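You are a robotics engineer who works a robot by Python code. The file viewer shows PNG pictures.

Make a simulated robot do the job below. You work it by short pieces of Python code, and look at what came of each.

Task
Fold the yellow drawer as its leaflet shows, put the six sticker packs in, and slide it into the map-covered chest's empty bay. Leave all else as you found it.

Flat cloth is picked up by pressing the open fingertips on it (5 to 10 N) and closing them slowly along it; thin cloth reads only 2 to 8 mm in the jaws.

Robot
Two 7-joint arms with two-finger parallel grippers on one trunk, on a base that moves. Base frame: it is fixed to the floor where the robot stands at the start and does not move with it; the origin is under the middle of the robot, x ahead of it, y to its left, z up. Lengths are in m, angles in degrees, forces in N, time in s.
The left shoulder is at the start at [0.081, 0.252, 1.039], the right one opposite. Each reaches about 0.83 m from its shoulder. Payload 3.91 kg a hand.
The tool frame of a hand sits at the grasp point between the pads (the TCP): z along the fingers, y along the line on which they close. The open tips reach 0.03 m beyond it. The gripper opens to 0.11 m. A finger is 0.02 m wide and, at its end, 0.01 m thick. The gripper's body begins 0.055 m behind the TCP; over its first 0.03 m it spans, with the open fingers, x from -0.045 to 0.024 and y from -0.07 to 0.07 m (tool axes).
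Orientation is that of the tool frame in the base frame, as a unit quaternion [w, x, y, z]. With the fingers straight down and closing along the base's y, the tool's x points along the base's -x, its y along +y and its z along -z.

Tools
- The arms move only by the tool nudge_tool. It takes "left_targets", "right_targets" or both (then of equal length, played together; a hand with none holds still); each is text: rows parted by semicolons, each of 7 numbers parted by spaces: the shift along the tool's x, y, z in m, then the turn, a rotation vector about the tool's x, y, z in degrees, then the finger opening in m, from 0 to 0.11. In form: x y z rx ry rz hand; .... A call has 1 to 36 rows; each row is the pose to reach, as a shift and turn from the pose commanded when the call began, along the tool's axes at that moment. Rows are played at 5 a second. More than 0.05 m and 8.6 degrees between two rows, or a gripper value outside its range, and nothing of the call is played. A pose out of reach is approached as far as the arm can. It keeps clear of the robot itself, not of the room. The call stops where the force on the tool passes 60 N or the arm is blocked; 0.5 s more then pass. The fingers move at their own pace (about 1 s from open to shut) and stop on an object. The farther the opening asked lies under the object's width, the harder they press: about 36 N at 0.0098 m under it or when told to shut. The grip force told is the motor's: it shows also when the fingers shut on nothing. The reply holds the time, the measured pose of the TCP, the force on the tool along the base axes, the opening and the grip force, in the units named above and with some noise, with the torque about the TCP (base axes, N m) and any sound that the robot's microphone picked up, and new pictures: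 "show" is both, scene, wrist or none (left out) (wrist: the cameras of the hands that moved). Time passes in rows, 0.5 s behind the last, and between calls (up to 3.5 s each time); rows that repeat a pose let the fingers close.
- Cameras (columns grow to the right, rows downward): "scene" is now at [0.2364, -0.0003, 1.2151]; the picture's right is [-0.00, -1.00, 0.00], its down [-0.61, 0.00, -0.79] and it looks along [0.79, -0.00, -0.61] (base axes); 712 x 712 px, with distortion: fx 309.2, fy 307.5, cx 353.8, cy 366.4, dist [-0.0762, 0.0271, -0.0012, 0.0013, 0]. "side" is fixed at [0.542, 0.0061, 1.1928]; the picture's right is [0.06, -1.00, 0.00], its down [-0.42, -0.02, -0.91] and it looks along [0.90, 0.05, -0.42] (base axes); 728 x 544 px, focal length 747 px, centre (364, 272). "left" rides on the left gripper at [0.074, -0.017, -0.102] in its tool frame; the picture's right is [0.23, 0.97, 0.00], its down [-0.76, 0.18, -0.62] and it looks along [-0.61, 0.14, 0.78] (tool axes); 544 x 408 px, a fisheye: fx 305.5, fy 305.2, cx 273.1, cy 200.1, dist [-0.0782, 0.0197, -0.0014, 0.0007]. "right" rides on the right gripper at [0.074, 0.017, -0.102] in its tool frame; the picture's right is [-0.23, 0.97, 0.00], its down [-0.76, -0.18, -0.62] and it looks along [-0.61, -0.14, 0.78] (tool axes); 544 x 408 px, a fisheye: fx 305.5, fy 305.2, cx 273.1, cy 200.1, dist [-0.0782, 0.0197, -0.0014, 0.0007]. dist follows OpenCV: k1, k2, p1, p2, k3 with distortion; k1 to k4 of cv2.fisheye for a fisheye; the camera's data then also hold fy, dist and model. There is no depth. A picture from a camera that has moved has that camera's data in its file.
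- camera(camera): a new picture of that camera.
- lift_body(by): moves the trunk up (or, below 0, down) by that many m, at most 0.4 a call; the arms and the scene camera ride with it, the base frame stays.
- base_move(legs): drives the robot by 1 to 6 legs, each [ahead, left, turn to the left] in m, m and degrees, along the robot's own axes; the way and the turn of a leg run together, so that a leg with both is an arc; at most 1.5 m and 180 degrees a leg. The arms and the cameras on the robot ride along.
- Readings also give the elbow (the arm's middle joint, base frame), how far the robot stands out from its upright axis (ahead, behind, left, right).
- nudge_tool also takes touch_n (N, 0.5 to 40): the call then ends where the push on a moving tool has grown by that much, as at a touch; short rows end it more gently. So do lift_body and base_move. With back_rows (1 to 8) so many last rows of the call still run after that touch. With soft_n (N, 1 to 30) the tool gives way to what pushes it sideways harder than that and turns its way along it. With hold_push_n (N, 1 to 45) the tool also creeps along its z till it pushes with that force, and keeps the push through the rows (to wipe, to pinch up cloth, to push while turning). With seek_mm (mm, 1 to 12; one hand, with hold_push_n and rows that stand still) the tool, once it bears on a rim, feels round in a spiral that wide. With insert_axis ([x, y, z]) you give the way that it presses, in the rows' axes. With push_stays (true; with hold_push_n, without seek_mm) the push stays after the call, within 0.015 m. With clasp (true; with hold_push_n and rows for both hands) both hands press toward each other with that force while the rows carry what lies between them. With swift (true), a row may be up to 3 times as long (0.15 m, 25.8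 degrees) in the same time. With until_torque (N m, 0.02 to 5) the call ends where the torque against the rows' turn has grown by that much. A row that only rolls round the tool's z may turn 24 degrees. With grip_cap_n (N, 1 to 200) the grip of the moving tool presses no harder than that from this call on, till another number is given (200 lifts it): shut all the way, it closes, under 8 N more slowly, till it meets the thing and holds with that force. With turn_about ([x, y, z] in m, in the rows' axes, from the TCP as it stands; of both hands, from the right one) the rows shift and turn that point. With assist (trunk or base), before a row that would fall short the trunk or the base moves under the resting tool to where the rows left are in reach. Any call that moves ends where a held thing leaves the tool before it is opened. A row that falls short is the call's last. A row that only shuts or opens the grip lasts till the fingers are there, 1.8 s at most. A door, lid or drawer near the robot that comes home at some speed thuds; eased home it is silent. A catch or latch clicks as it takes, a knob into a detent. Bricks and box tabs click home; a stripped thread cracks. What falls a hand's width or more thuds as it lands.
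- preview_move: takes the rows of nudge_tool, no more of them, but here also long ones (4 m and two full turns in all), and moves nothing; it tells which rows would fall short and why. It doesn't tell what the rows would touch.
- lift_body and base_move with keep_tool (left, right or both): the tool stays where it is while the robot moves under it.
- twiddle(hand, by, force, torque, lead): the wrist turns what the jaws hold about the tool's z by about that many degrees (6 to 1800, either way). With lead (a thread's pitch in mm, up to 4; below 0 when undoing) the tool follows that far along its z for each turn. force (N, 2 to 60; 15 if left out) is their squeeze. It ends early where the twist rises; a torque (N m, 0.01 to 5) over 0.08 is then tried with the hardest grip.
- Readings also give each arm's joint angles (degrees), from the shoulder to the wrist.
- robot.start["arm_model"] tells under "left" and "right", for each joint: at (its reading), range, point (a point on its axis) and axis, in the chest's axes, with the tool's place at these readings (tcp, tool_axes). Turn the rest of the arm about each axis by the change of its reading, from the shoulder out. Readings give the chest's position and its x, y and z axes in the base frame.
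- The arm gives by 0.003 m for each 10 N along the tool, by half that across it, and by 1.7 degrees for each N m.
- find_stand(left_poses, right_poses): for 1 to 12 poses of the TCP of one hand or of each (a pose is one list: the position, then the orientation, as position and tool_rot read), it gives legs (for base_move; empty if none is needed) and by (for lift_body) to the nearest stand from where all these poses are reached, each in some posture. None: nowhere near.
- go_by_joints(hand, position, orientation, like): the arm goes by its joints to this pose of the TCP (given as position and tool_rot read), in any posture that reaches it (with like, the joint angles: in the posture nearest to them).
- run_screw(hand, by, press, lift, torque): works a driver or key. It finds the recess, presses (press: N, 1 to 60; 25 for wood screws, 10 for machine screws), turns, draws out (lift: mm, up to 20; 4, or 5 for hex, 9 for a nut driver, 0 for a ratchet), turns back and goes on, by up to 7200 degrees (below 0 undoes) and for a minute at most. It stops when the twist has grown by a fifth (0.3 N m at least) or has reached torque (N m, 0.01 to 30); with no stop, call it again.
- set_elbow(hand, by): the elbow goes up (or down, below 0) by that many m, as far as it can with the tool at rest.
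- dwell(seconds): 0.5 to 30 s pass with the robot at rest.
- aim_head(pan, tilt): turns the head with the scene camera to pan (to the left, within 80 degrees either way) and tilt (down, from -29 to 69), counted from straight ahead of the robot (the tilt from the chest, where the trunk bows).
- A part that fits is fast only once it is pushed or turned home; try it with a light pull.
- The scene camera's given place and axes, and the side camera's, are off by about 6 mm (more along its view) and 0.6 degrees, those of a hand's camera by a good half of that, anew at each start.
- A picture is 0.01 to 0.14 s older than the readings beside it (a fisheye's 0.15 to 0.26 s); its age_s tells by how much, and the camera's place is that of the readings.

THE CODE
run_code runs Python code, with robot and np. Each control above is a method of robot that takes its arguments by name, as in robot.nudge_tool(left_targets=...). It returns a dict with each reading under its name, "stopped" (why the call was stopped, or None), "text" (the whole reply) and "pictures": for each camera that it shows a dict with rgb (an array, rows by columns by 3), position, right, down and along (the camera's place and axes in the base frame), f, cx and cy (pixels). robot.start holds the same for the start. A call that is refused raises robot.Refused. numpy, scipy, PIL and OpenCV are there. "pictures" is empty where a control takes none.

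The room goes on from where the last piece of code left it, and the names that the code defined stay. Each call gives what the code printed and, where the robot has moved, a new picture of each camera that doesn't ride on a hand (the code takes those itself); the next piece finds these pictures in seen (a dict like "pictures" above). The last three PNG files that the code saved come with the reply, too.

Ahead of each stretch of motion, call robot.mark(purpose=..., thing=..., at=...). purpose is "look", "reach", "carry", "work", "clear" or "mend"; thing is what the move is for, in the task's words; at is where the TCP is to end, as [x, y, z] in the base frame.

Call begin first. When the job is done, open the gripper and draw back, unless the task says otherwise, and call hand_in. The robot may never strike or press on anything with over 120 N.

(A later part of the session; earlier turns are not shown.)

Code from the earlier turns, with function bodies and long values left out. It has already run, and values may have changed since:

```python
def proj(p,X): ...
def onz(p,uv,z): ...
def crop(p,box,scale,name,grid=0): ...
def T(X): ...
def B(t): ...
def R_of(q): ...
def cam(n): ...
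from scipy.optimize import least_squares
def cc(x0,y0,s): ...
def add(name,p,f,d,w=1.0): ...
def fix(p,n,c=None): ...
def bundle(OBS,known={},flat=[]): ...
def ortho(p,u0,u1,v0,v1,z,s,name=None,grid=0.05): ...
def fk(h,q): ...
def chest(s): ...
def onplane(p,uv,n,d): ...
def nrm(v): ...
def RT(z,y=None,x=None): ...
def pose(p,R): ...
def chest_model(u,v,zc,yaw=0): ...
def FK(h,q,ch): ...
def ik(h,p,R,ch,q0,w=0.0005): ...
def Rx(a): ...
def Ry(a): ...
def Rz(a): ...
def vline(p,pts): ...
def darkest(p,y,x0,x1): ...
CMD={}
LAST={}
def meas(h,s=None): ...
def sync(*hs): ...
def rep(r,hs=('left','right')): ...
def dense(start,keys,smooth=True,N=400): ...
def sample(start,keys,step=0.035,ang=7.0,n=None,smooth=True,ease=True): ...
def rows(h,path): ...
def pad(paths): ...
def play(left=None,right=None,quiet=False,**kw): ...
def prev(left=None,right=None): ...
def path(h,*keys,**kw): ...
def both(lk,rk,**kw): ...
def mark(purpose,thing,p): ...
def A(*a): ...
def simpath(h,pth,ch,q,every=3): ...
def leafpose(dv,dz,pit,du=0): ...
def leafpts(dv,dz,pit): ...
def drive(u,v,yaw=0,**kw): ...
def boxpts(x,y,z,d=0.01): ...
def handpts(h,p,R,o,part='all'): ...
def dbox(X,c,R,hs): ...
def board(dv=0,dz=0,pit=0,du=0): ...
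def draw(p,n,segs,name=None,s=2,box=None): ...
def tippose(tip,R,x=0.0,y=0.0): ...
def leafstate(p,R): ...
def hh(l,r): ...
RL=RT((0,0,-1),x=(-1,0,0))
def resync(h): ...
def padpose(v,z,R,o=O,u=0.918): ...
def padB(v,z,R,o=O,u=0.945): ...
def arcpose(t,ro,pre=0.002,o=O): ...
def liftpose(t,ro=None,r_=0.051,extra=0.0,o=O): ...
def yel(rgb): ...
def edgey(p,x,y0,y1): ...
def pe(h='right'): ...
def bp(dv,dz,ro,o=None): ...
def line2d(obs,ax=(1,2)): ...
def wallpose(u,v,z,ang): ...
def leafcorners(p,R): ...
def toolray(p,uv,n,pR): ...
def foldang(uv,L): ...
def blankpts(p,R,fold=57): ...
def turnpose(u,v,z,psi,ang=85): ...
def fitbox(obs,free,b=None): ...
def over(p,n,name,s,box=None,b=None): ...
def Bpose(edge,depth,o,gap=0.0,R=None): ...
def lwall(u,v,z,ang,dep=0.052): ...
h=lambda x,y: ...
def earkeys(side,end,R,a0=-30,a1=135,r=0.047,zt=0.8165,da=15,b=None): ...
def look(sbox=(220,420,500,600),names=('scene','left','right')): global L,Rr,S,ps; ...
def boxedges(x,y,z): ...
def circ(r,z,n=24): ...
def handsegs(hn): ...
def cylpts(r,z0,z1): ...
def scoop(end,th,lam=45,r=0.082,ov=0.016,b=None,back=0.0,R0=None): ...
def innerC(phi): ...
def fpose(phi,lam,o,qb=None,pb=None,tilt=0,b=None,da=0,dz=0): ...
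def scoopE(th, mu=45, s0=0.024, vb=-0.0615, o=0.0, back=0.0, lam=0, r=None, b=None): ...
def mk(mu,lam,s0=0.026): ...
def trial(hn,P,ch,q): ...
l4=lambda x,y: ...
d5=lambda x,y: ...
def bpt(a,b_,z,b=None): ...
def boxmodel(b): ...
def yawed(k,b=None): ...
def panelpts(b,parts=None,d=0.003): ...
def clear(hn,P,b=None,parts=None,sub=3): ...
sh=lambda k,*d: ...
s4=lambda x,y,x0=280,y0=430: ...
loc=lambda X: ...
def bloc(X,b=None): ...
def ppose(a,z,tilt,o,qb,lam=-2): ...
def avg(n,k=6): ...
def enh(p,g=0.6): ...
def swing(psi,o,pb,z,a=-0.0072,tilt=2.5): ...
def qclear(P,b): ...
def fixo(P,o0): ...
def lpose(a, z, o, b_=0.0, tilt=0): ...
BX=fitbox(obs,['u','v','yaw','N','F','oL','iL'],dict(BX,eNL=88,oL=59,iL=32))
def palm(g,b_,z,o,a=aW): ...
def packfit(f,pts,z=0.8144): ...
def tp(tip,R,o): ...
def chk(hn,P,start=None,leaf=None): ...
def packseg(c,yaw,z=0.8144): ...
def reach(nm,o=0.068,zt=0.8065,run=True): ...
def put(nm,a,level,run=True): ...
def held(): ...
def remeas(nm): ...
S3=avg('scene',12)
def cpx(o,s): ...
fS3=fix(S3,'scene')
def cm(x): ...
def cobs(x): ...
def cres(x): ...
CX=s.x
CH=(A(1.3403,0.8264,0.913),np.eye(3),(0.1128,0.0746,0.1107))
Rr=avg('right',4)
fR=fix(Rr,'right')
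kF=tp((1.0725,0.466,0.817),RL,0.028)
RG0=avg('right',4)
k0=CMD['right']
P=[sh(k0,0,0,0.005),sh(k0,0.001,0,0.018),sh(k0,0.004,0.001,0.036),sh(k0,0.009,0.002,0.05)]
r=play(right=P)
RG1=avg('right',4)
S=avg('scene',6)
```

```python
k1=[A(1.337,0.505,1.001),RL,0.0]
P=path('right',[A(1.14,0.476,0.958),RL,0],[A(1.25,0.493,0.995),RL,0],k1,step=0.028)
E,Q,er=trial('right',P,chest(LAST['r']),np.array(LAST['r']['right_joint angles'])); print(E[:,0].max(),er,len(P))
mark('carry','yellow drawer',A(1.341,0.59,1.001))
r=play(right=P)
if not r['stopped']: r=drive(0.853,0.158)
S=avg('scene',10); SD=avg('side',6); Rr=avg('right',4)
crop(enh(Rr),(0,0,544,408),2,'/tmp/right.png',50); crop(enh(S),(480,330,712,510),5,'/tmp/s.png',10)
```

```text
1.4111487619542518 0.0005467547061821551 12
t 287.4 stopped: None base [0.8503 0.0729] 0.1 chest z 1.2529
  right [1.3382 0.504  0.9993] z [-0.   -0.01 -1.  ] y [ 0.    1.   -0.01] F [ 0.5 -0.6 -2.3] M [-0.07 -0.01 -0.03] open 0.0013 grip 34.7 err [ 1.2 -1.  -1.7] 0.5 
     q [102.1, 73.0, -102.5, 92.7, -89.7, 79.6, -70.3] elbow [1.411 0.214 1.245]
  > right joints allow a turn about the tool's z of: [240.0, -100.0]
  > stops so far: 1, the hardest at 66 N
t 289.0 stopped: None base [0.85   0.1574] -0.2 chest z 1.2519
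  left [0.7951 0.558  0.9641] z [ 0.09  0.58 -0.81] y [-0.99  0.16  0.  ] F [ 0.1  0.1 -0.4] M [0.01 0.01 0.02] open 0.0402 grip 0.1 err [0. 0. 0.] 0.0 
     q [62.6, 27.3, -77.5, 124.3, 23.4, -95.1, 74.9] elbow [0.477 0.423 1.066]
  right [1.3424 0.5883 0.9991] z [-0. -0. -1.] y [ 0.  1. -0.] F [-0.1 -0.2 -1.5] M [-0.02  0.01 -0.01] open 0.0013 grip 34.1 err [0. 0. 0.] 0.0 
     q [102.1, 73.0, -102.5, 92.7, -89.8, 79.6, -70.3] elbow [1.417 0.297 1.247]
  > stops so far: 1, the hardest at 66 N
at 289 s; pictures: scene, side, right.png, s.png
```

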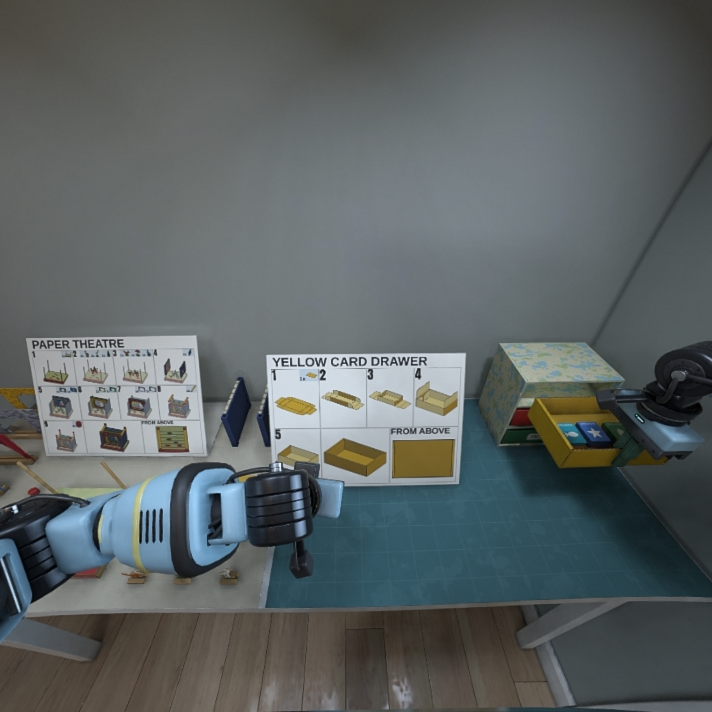

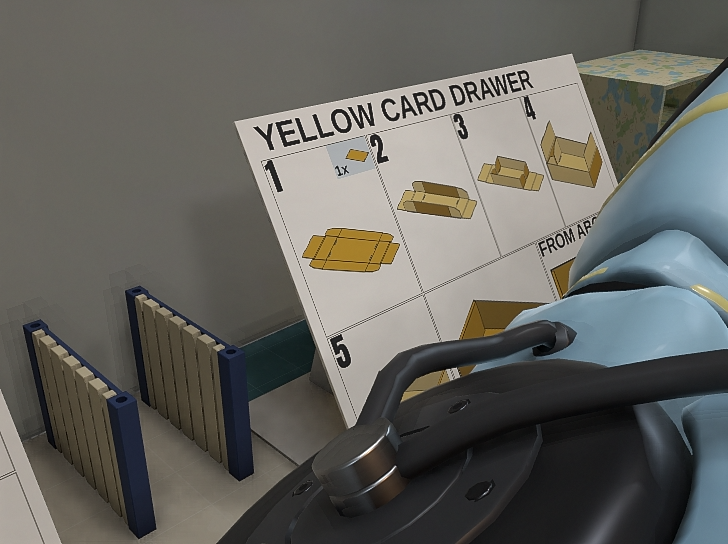

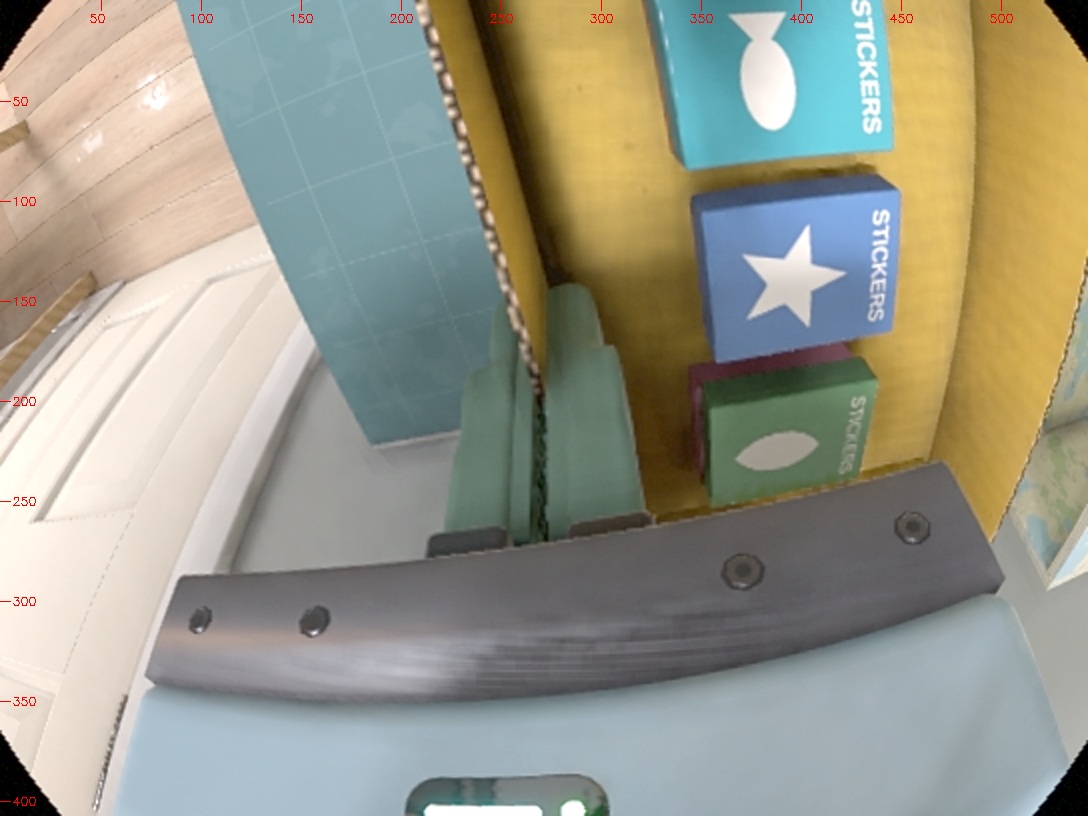

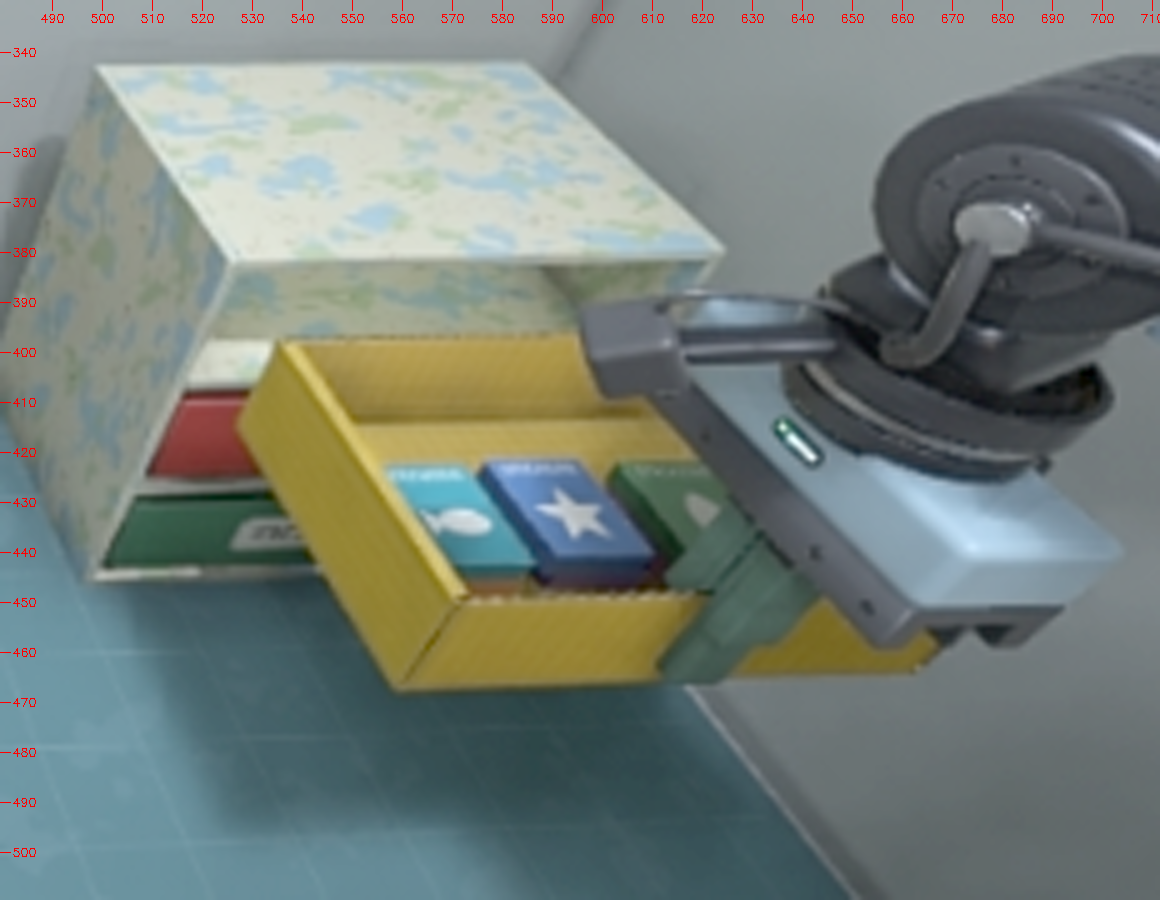

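```python
S=avg('scene',16); Lp=avg('left',8)
crop(enh(S),(490,370,600,475),10,'/tmp/s.png',10)
crop(enh(S),(590,335,690,475),8,'/tmp/s2.png',10)
crop(enh(Rr),(450,100,544,310),5,'/tmp/r.png',10)
```

```text
at 289 s; pictures: s.png, s2.png, r.png
```

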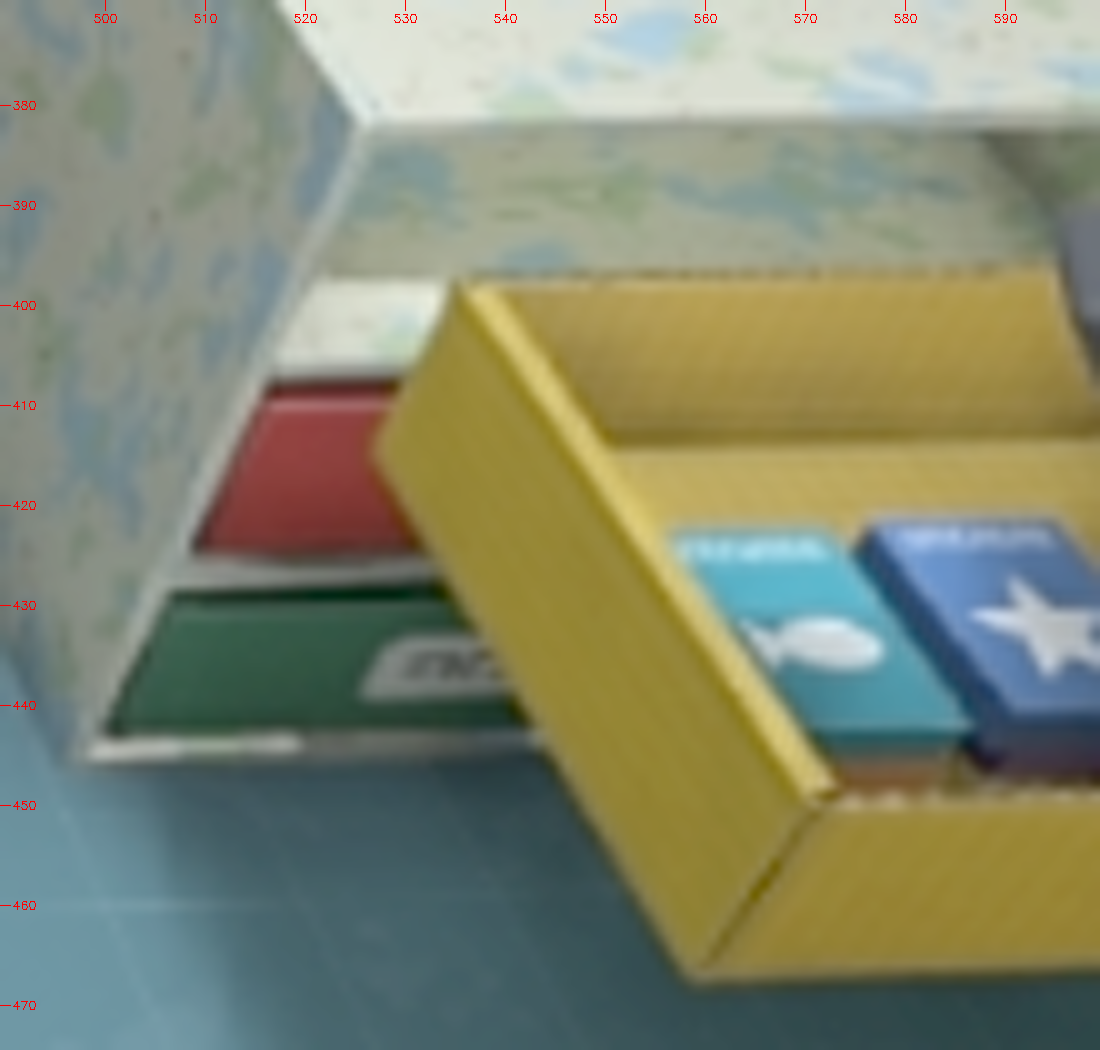

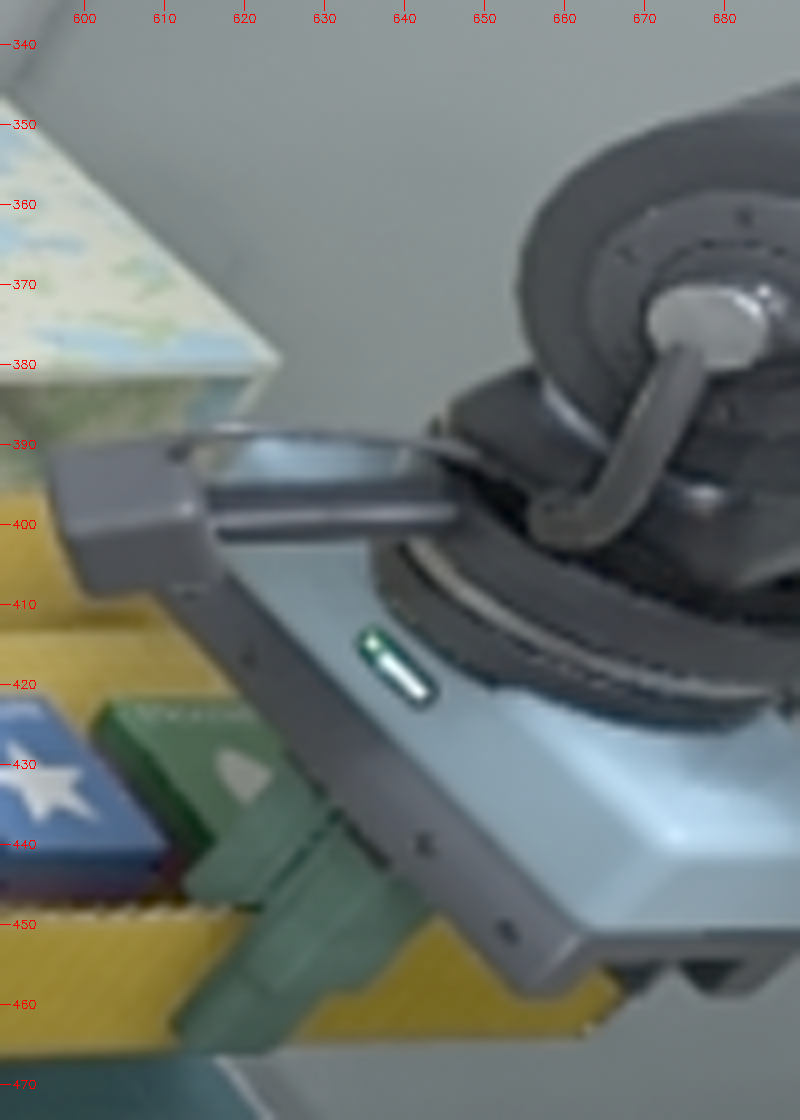

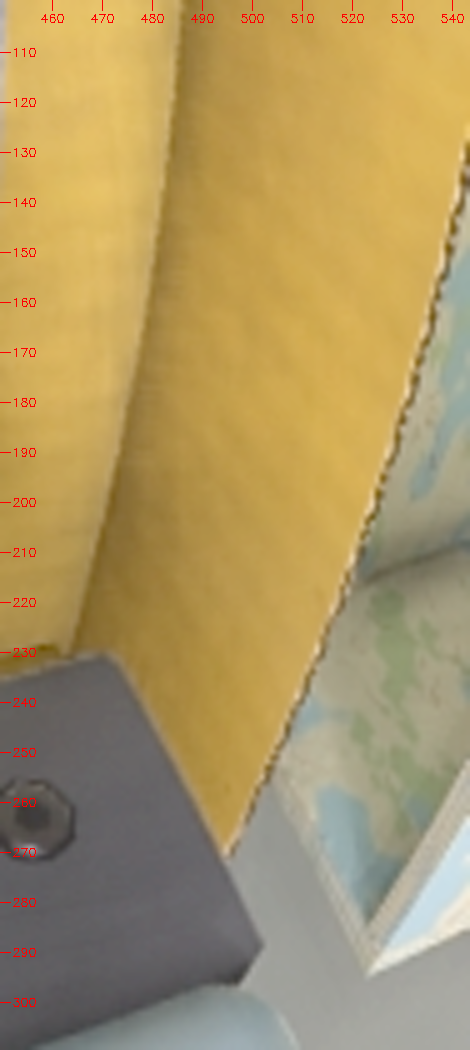

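```python
fS=fix(S,'scene'); fR=fix(Rr,'right')
b5=cpx((480,330),5); b10=cpx((490,370),10); b8=cpx((590,335),8); r5=cpx((450,100),5); c8=cpx((390,445),8)
P_,W,D,t,hb,H=cm(CX)
co=[(b5(95,65),P_(0,D,H)),(b5(527,63),P_(W,D,H)),(b8(285,357),P_(W,0,H)),(b10(352,112),P_(0,0,H)),(b10(68,772),P_(0,0,0)),(b10(272,360),P_(t,0,3*t+2*hb))]
d=np.array([px-proj(fS,B(X)) for px,X in co]); print(d.round(1).T); offS=d.mean(0)
print('right cam chest',(r5(370,977)-proj(fR,B(P_(W,0,H)))).round(1),(r5(368,925)-proj(fR,B(P_(W-t,0,H-t)))).round(1))
# size on the mat
def dres0(x):
    u,v,yaw,a,b_,hh_=x; Q=lambda i,j,k:A(u,v,0.8024)+Rz(yaw)@A(i*a,j*b_,k*hh_)
    ob=[(c8(103,122),Q(-1,1,1)),(c8(163,677),Q(-1,-1,0)),(c8(188,586),Q(-1,-1,1)),(c8(1016,549),Q(1,-1,1)),(c8(940,649),Q(1,-1,0)),(c8(826,101),Q(1,1,1))]
    return np.concatenate([proj(fS3,B(X))+CX[7:9]-px for px,X in ob])
s0=least_squares(dres0,[1.073,0.533,0,0.103,0.067,0.053],x_scale=[.001,.001,1,.001,.001,.001]); print(s0.x.round(4),s0.fun.round(1))
pm,Rm_=meas('right')
def dpose(x): return A(*x[:3]),Rz(x[3])@Rx(x[4])@Ry(x[5])
DA,DB,DH=0.1025,0.0665,0.053
def dres(x):
    c,M=dpose(x); Q=lambda i,j,k:c+M@A(i*DA,(j+1)*DB,k*DH)
    ob=[(b10(453,283),Q(-1,1,1)),(b10(372,458),Q(-1,1,0)),(b10(688,982),Q(-1,-1,0)),(b10(812,800),Q(-1,-1,1)),(b8(592,1035),Q(1,-1,0))]
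    out=np.concatenate([proj(fS,B(X))+offS-px for px,X in ob])
    return np.r_[out,(x[2]-(pm[2]-0.0432))/0.002,(x[1]-(pm[1]-0.001))/0.002,x[5]/1.0]
s1=least_squares(dres,[1.34,0.588,0.956,0,0,0],x_scale=[.001,.001,.001,1,1,1]); print(s1.x.round(4),s1.fun.round(1),pm)
c,M=dpose(s1.x)
for i in(-1,1): print('far corner bottom/top',(c+M@A(i*DA,2*DB,0)).round(4),(c+M@A(i*DA,2*DB,DH)).round(4))
print('bay u',P_(t,0,0)[0],P_(W-t,0,0)[0])
# hand camera: far floor crease and right inner corner
X=T(onz(fR,np.array([r5(180,0),r5(150,300),r5(72,650)]),pm[2]-0.0432+0.0013)); print(X.round(4))
```

```text
[[ 0.6  1.4  0.8 -0.1  1.5  0.2]
 [ 0.1  0.3 -0.6 -0.9  0.   0. ]]
right cam chest [0.  1.7] [-0.3  2.2]
[1.0725 0.532  0.2353 0.102  0.0658 0.0537] [ 0.8  0.1 -0.4  0.5 -0.3 -0.3 -0.2  0.   0.5 -0.2 -0.3 -0.1]
[ 1.3425  0.5863  0.9555 -0.2772 -1.047  -0.3012] [ 0.3 -0.1 -0.1  0.2  0.1 -0.3 -0.1 -0.1 -0.2 -0.2 -0.2 -0.5 -0.3] [1.3424 0.5883 0.9991]
far corner bottom/top [1.2406 0.7198 0.9525] [1.2404 0.7208 1.0055]
far corner bottom/top [1.4456 0.7188 0.9536] [1.4454 0.7198 1.0066]
bay u 1.2336593769536426 1.4468939759227768
[[1.3321 0.7181 0.9572]
 [1.3748 0.7184 0.9572]
 [1.4396 0.7178 0.9572]]
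at 289 s; pictures: none, as the robot has not moved
```

```python
RI=Rx(1.0)@Rz(0.25)@CMD['right'][1]
P=path('right',[A(1.3408,0.602,1.0028),RI,0],[A(1.3405,0.615,1.003),RI,0],[A(1.3405,0.648,1.003),RI,0],step=0.01,ease=False)
mark('carry','yellow drawer into the empty bay',A(1.3405,0.722,0.998))
r=play(right=P,touch_n=3)
S=avg('scene',10); Rr=avg('right',4)
crop(enh(Rr),(0,0,544,408),2,'/tmp/right.png',50); crop(enh(S),(480,330,690,480),5,'/tmp/s.png',10)
```

```text
t 291.9 stopped: None base [0.8501 0.1576] -0.2 chest z 1.2519
  right [1.3402 0.6482 1.0034] z [-0.    0.01 -1.  ] y [0.01 1.   0.01] F [ 0.3  0.1 -1.4] M [-0.07 -0.03  0.01] open 0.0013 grip 34.6 err [-0.3  0.2  0.4] 0.5 
     q [100.6, 63.3, -100.5, 78.4, -87.8, 79.6, -74.9] elbow [1.391 0.347 1.245]
  > right joints allow a turn about the tool's z of: [240.0, -90.0]
  > stops so far: 1, the hardest at 66 N
at 292 s; pictures: scene, side, right.png, s.png
```

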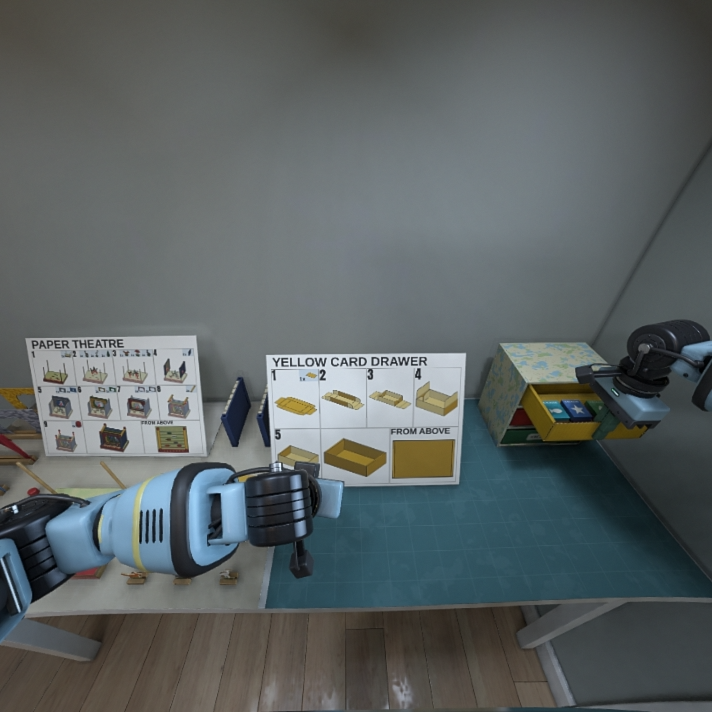

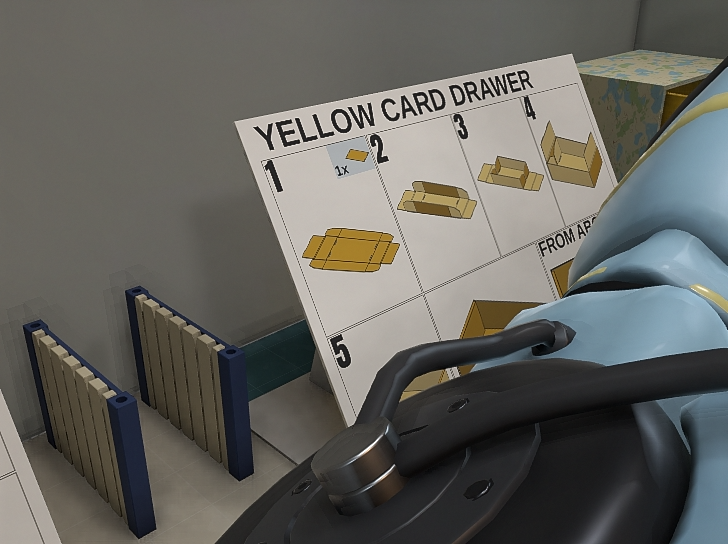

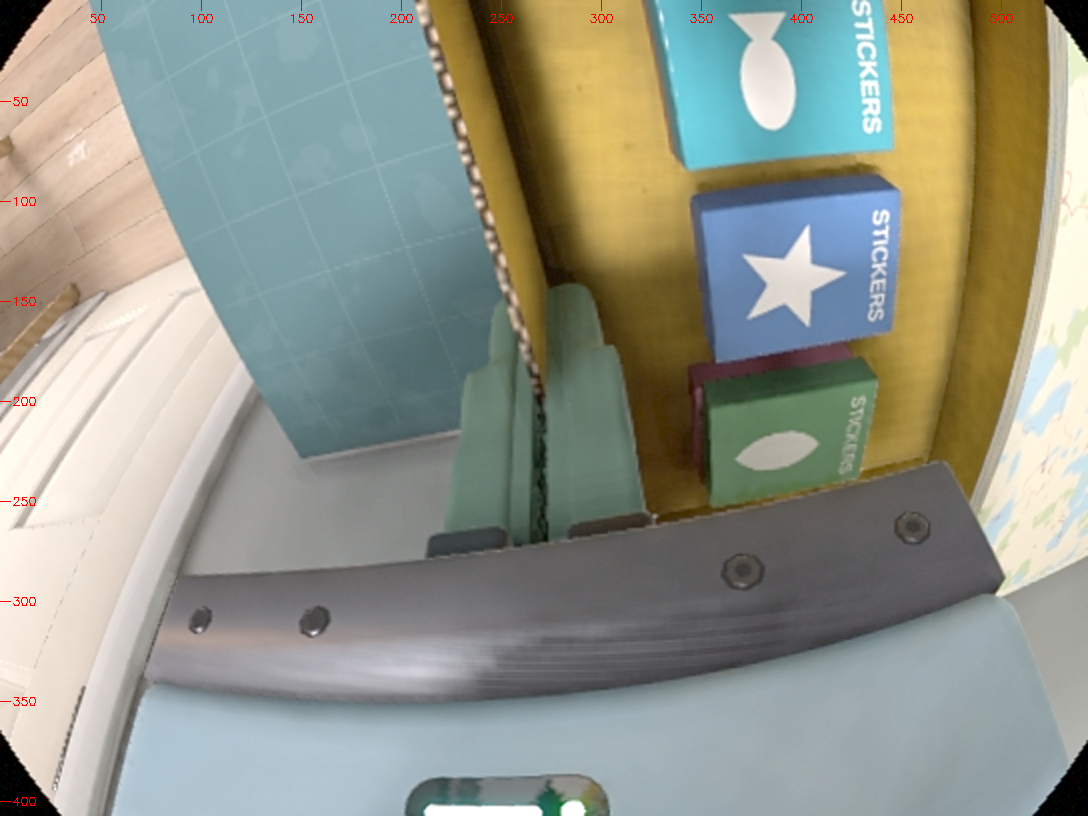

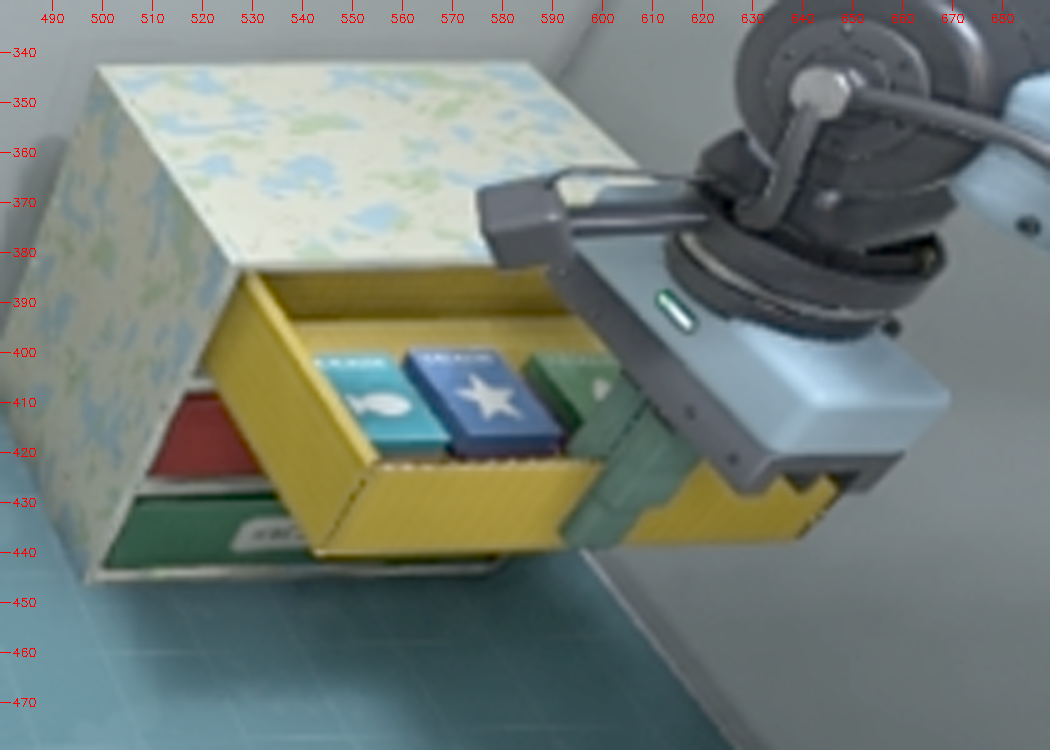

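```python
RJ=Rx(-0.5)@RI
P=path('right',[A(1.3405,0.685,1.0015),RI,0],[A(1.3405,0.712,0.9995),RJ,0],[A(1.3405,0.716,0.9965),RJ,0],step=0.01,ease=False)
mark('carry','yellow drawer into the empty bay',A(1.3405,0.716,0.9965))
r=play(right=P,touch_n=3)
S=avg('scene',10); Rr=avg('right',4)
crop(enh(Rr),(0,0,544,408),2,'/tmp/right.png',50); crop(enh(S),(480,330,690,480),5,'/tmp/s.png',10)
```

```text
t 295.2 stopped: None base [0.85   0.1576] -0.2 chest z 1.2519
  right [1.3402 0.7172 0.9943] z [-0.  0. -1.] y [-0.  1.  0.] F [-0.9 -1.1 -0.9] M [-0.04 -0.03  0.02] open 0.0013 grip 34.9 err [-0.3  1.2 -2.2] 0.2 
     q [97.6, 48.9, -98.5, 54.1, -85.1, 80.2, -85.3] elbow [1.337 0.41  1.232]
  > right joints allow a turn about the tool's z of: [260.0, -80.0]
  > stops so far: 1, the hardest at 66 N
at 295 s; pictures: scene, side, right.png, s.png
```

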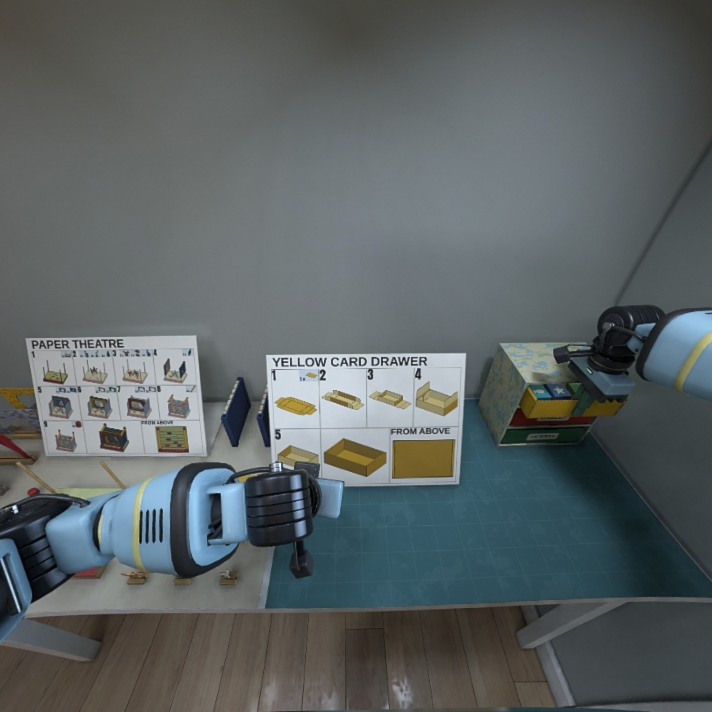

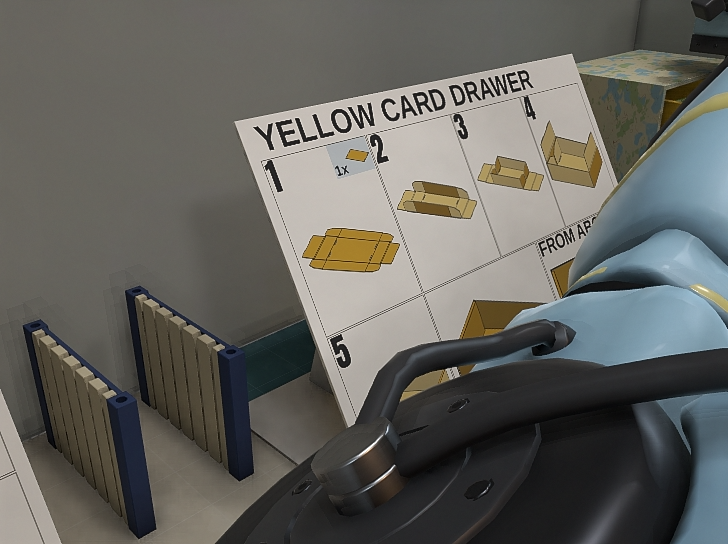

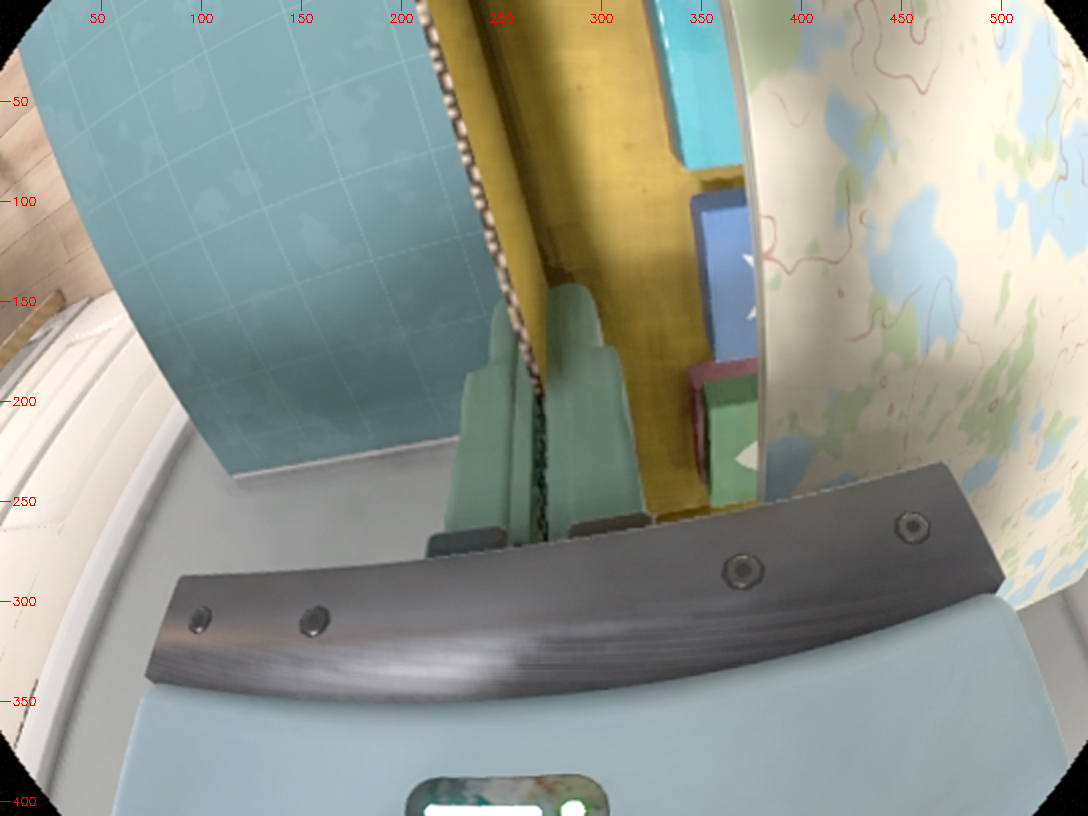

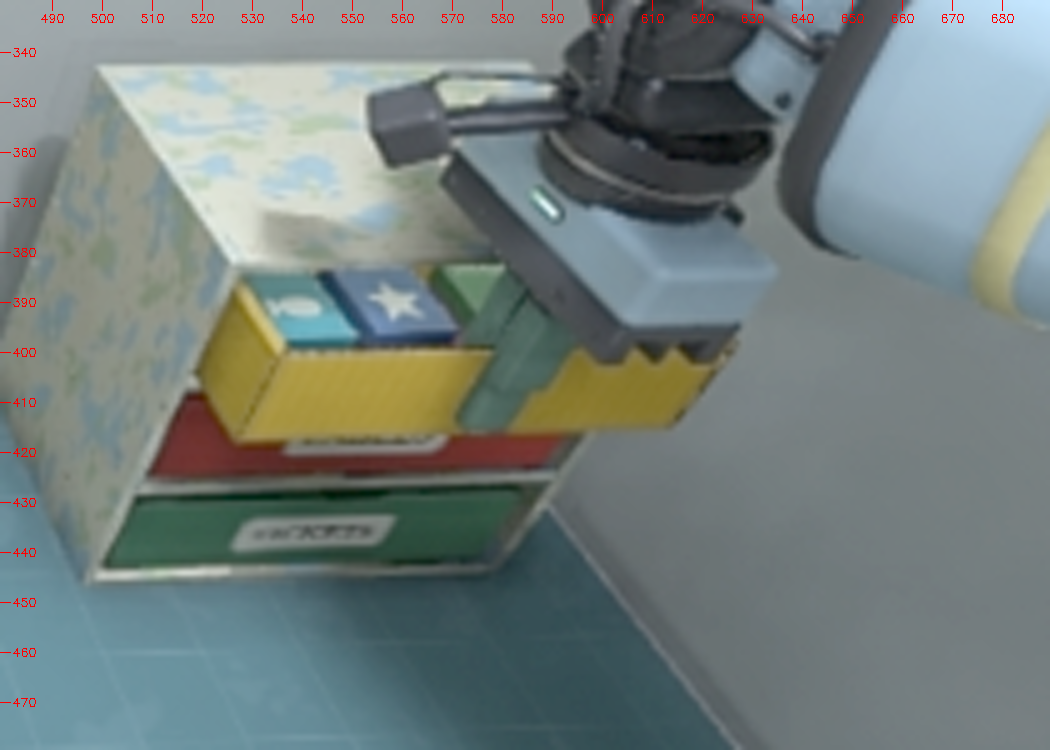

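```python
fR=fix(Rr,'right'); print('top edge',T(onz(fR,np.array([h(736,20),h(762,250),h(766,480)]),1.0237)).round(4))
k0=CMD['right']; RK=Rx(25)@RL; ka=[k0[0],k0[1],0.017]
kpre=tp((1.3405,0.695,0.972),RK,0.0)
P=sample(ka,[tp((1.3405,0.7155,0.995),k0[1],0.017),tp((1.3405,0.7125,1.018),Rx(3)@RL,0.017),tp((1.3405,0.693,1.017),Rx(11)@RL,0.012),tp((1.3405,0.690,0.992),Rx(20)@RL,0.004),kpre],step=0.025,ang=6)
P=fixo(P,0.017); P[-1][2]=0.0
for k in P:
    X=handpts('right',*k,part='fingers'); print((k[0]+k[1]@A(0,0,0.03)).round(4),round(k[2],4),'wall',round(dbox(X,A(1.34,0.7165,0.979),np.eye(3),(0.1,0.001,0.027))*1000,1),'chest',round(dbox(handpts('right',*k),*CH)*1000,1))
kend=tp((1.3405,0.752,0.972),RK,0.0)
E,Q,er=trial('right',P+sample(kpre,[kend]),chest(LAST['r']),np.array(LAST['r']['right_joint angles'])); print(E[:,0].max(),er,Q[-1].round(0))
print('top board',dbox(handpts('right',*kend),A(1.3403,0.8264,1.0207),np.eye(3),(0.1128,0.0746,0.003)))
```

```text
top edge [[1.2711 0.7552 1.0237]
 [1.3026 0.7548 1.0237]
 [1.3477 0.755  1.0237]]
[1.3405 0.716  0.9798] 0.017 wall 6.9 chest 11.4
[1.3405 0.7152 1.004 ] 0.017 wall 6.2 chest 16.7
[1.3405 0.7081 1.018 ] 0.017 wall 12.7 chest 25.3
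[1.3405 0.693  1.017 ] 0.012 wall 15.6 chest 43.1
[1.3405 0.6896 1.0034] 0.0068 wall 13.1 chest 49.3
[1.3405 0.692  0.9822] 0.0019 wall 13.4 chest 49.7
[1.3405 0.695  0.972 ] 0.0 wall 11.4 chest 47.7
1.408499652441634 0.001786915286663988 [ 96.  61. -97.  74. -96.  55. -74.]
top board 0.004618767372702726
at 295 s; pictures: none, as the robot has not moved
```

```python
mark('reach','yellow drawer front',kpre[0])
r=play(right=[ka]+P)
if not r['stopped']:
    kend=tp((1.3405,0.754,0.972),RK,0.0)
    mark('work','yellow drawer into the empty bay',kend[0])
    r=play(right=path('right',kend,step=0.008,ease=False),touch_n=3)
print(meas('right')[0]+meas('right')[1]@A(0,0.01,0.03))
S=avg('scene',10); Rr=avg('right',4)
crop(enh(Rr),(0,0,544,408),2,'/tmp/right.png',50); crop(enh(S),(480,330,690,480),5,'/tmp/s.png',10)
```

```text
t 297.5 stopped: None base [0.8501 0.1576] -0.2 chest z 1.2516
  right [1.3399 0.6838 1.0004] z [-0.    0.42 -0.91] y [0.   0.91 0.42] F [-1.   0.3  0.3] M [-0.02 -0.02  0.  ] open 0.0002 grip 5.5 err [-0.6  1.4  1.2] 0.4 
     q [98.5, 70.5, -100.6, 89.3, -99.9, 54.6, -67.1] elbow [1.408 0.31  1.239]
  > right joints allow a turn about the tool's z of: [240.0, -100.0]
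  > stops so far: 1, the hardest at 66 N
t 300.7 stopped: stopped in row 8 (right hand): the force on the tool changed by as much as was asked; the commanded pose now lies on the row's line, as far along as the tool got base [0.8501 0.1576] -0.1 chest z 1.2515
  right [1.341  0.7401 0.9971] z [-0.    0.41 -0.91] y [0.   0.91 0.41] F [ 0.1 -0.7 -0.3] M [-0.04  0.   -0.04] open 0.0002 grip 5.5 err [ 0.5 -1.2 -2.1] 0.6 
     q [96.7, 60.3, -98.4, 73.5, -95.1, 54.5, -74.0] elbow [1.379 0.362 1.233]
  > right joints allow a turn about the tool's z of: [240.0, -90.0]
  > stops so far: 1, the hardest at 66 N
  > stopped in row 8 (right hand): the force on the tool changed by as much as was asked; the commanded pose now lies on the row's line, as far along as the tool got
[1.3409 0.7616 0.9739]
at 301 s; pictures: scene, side, right.png, s.png
```

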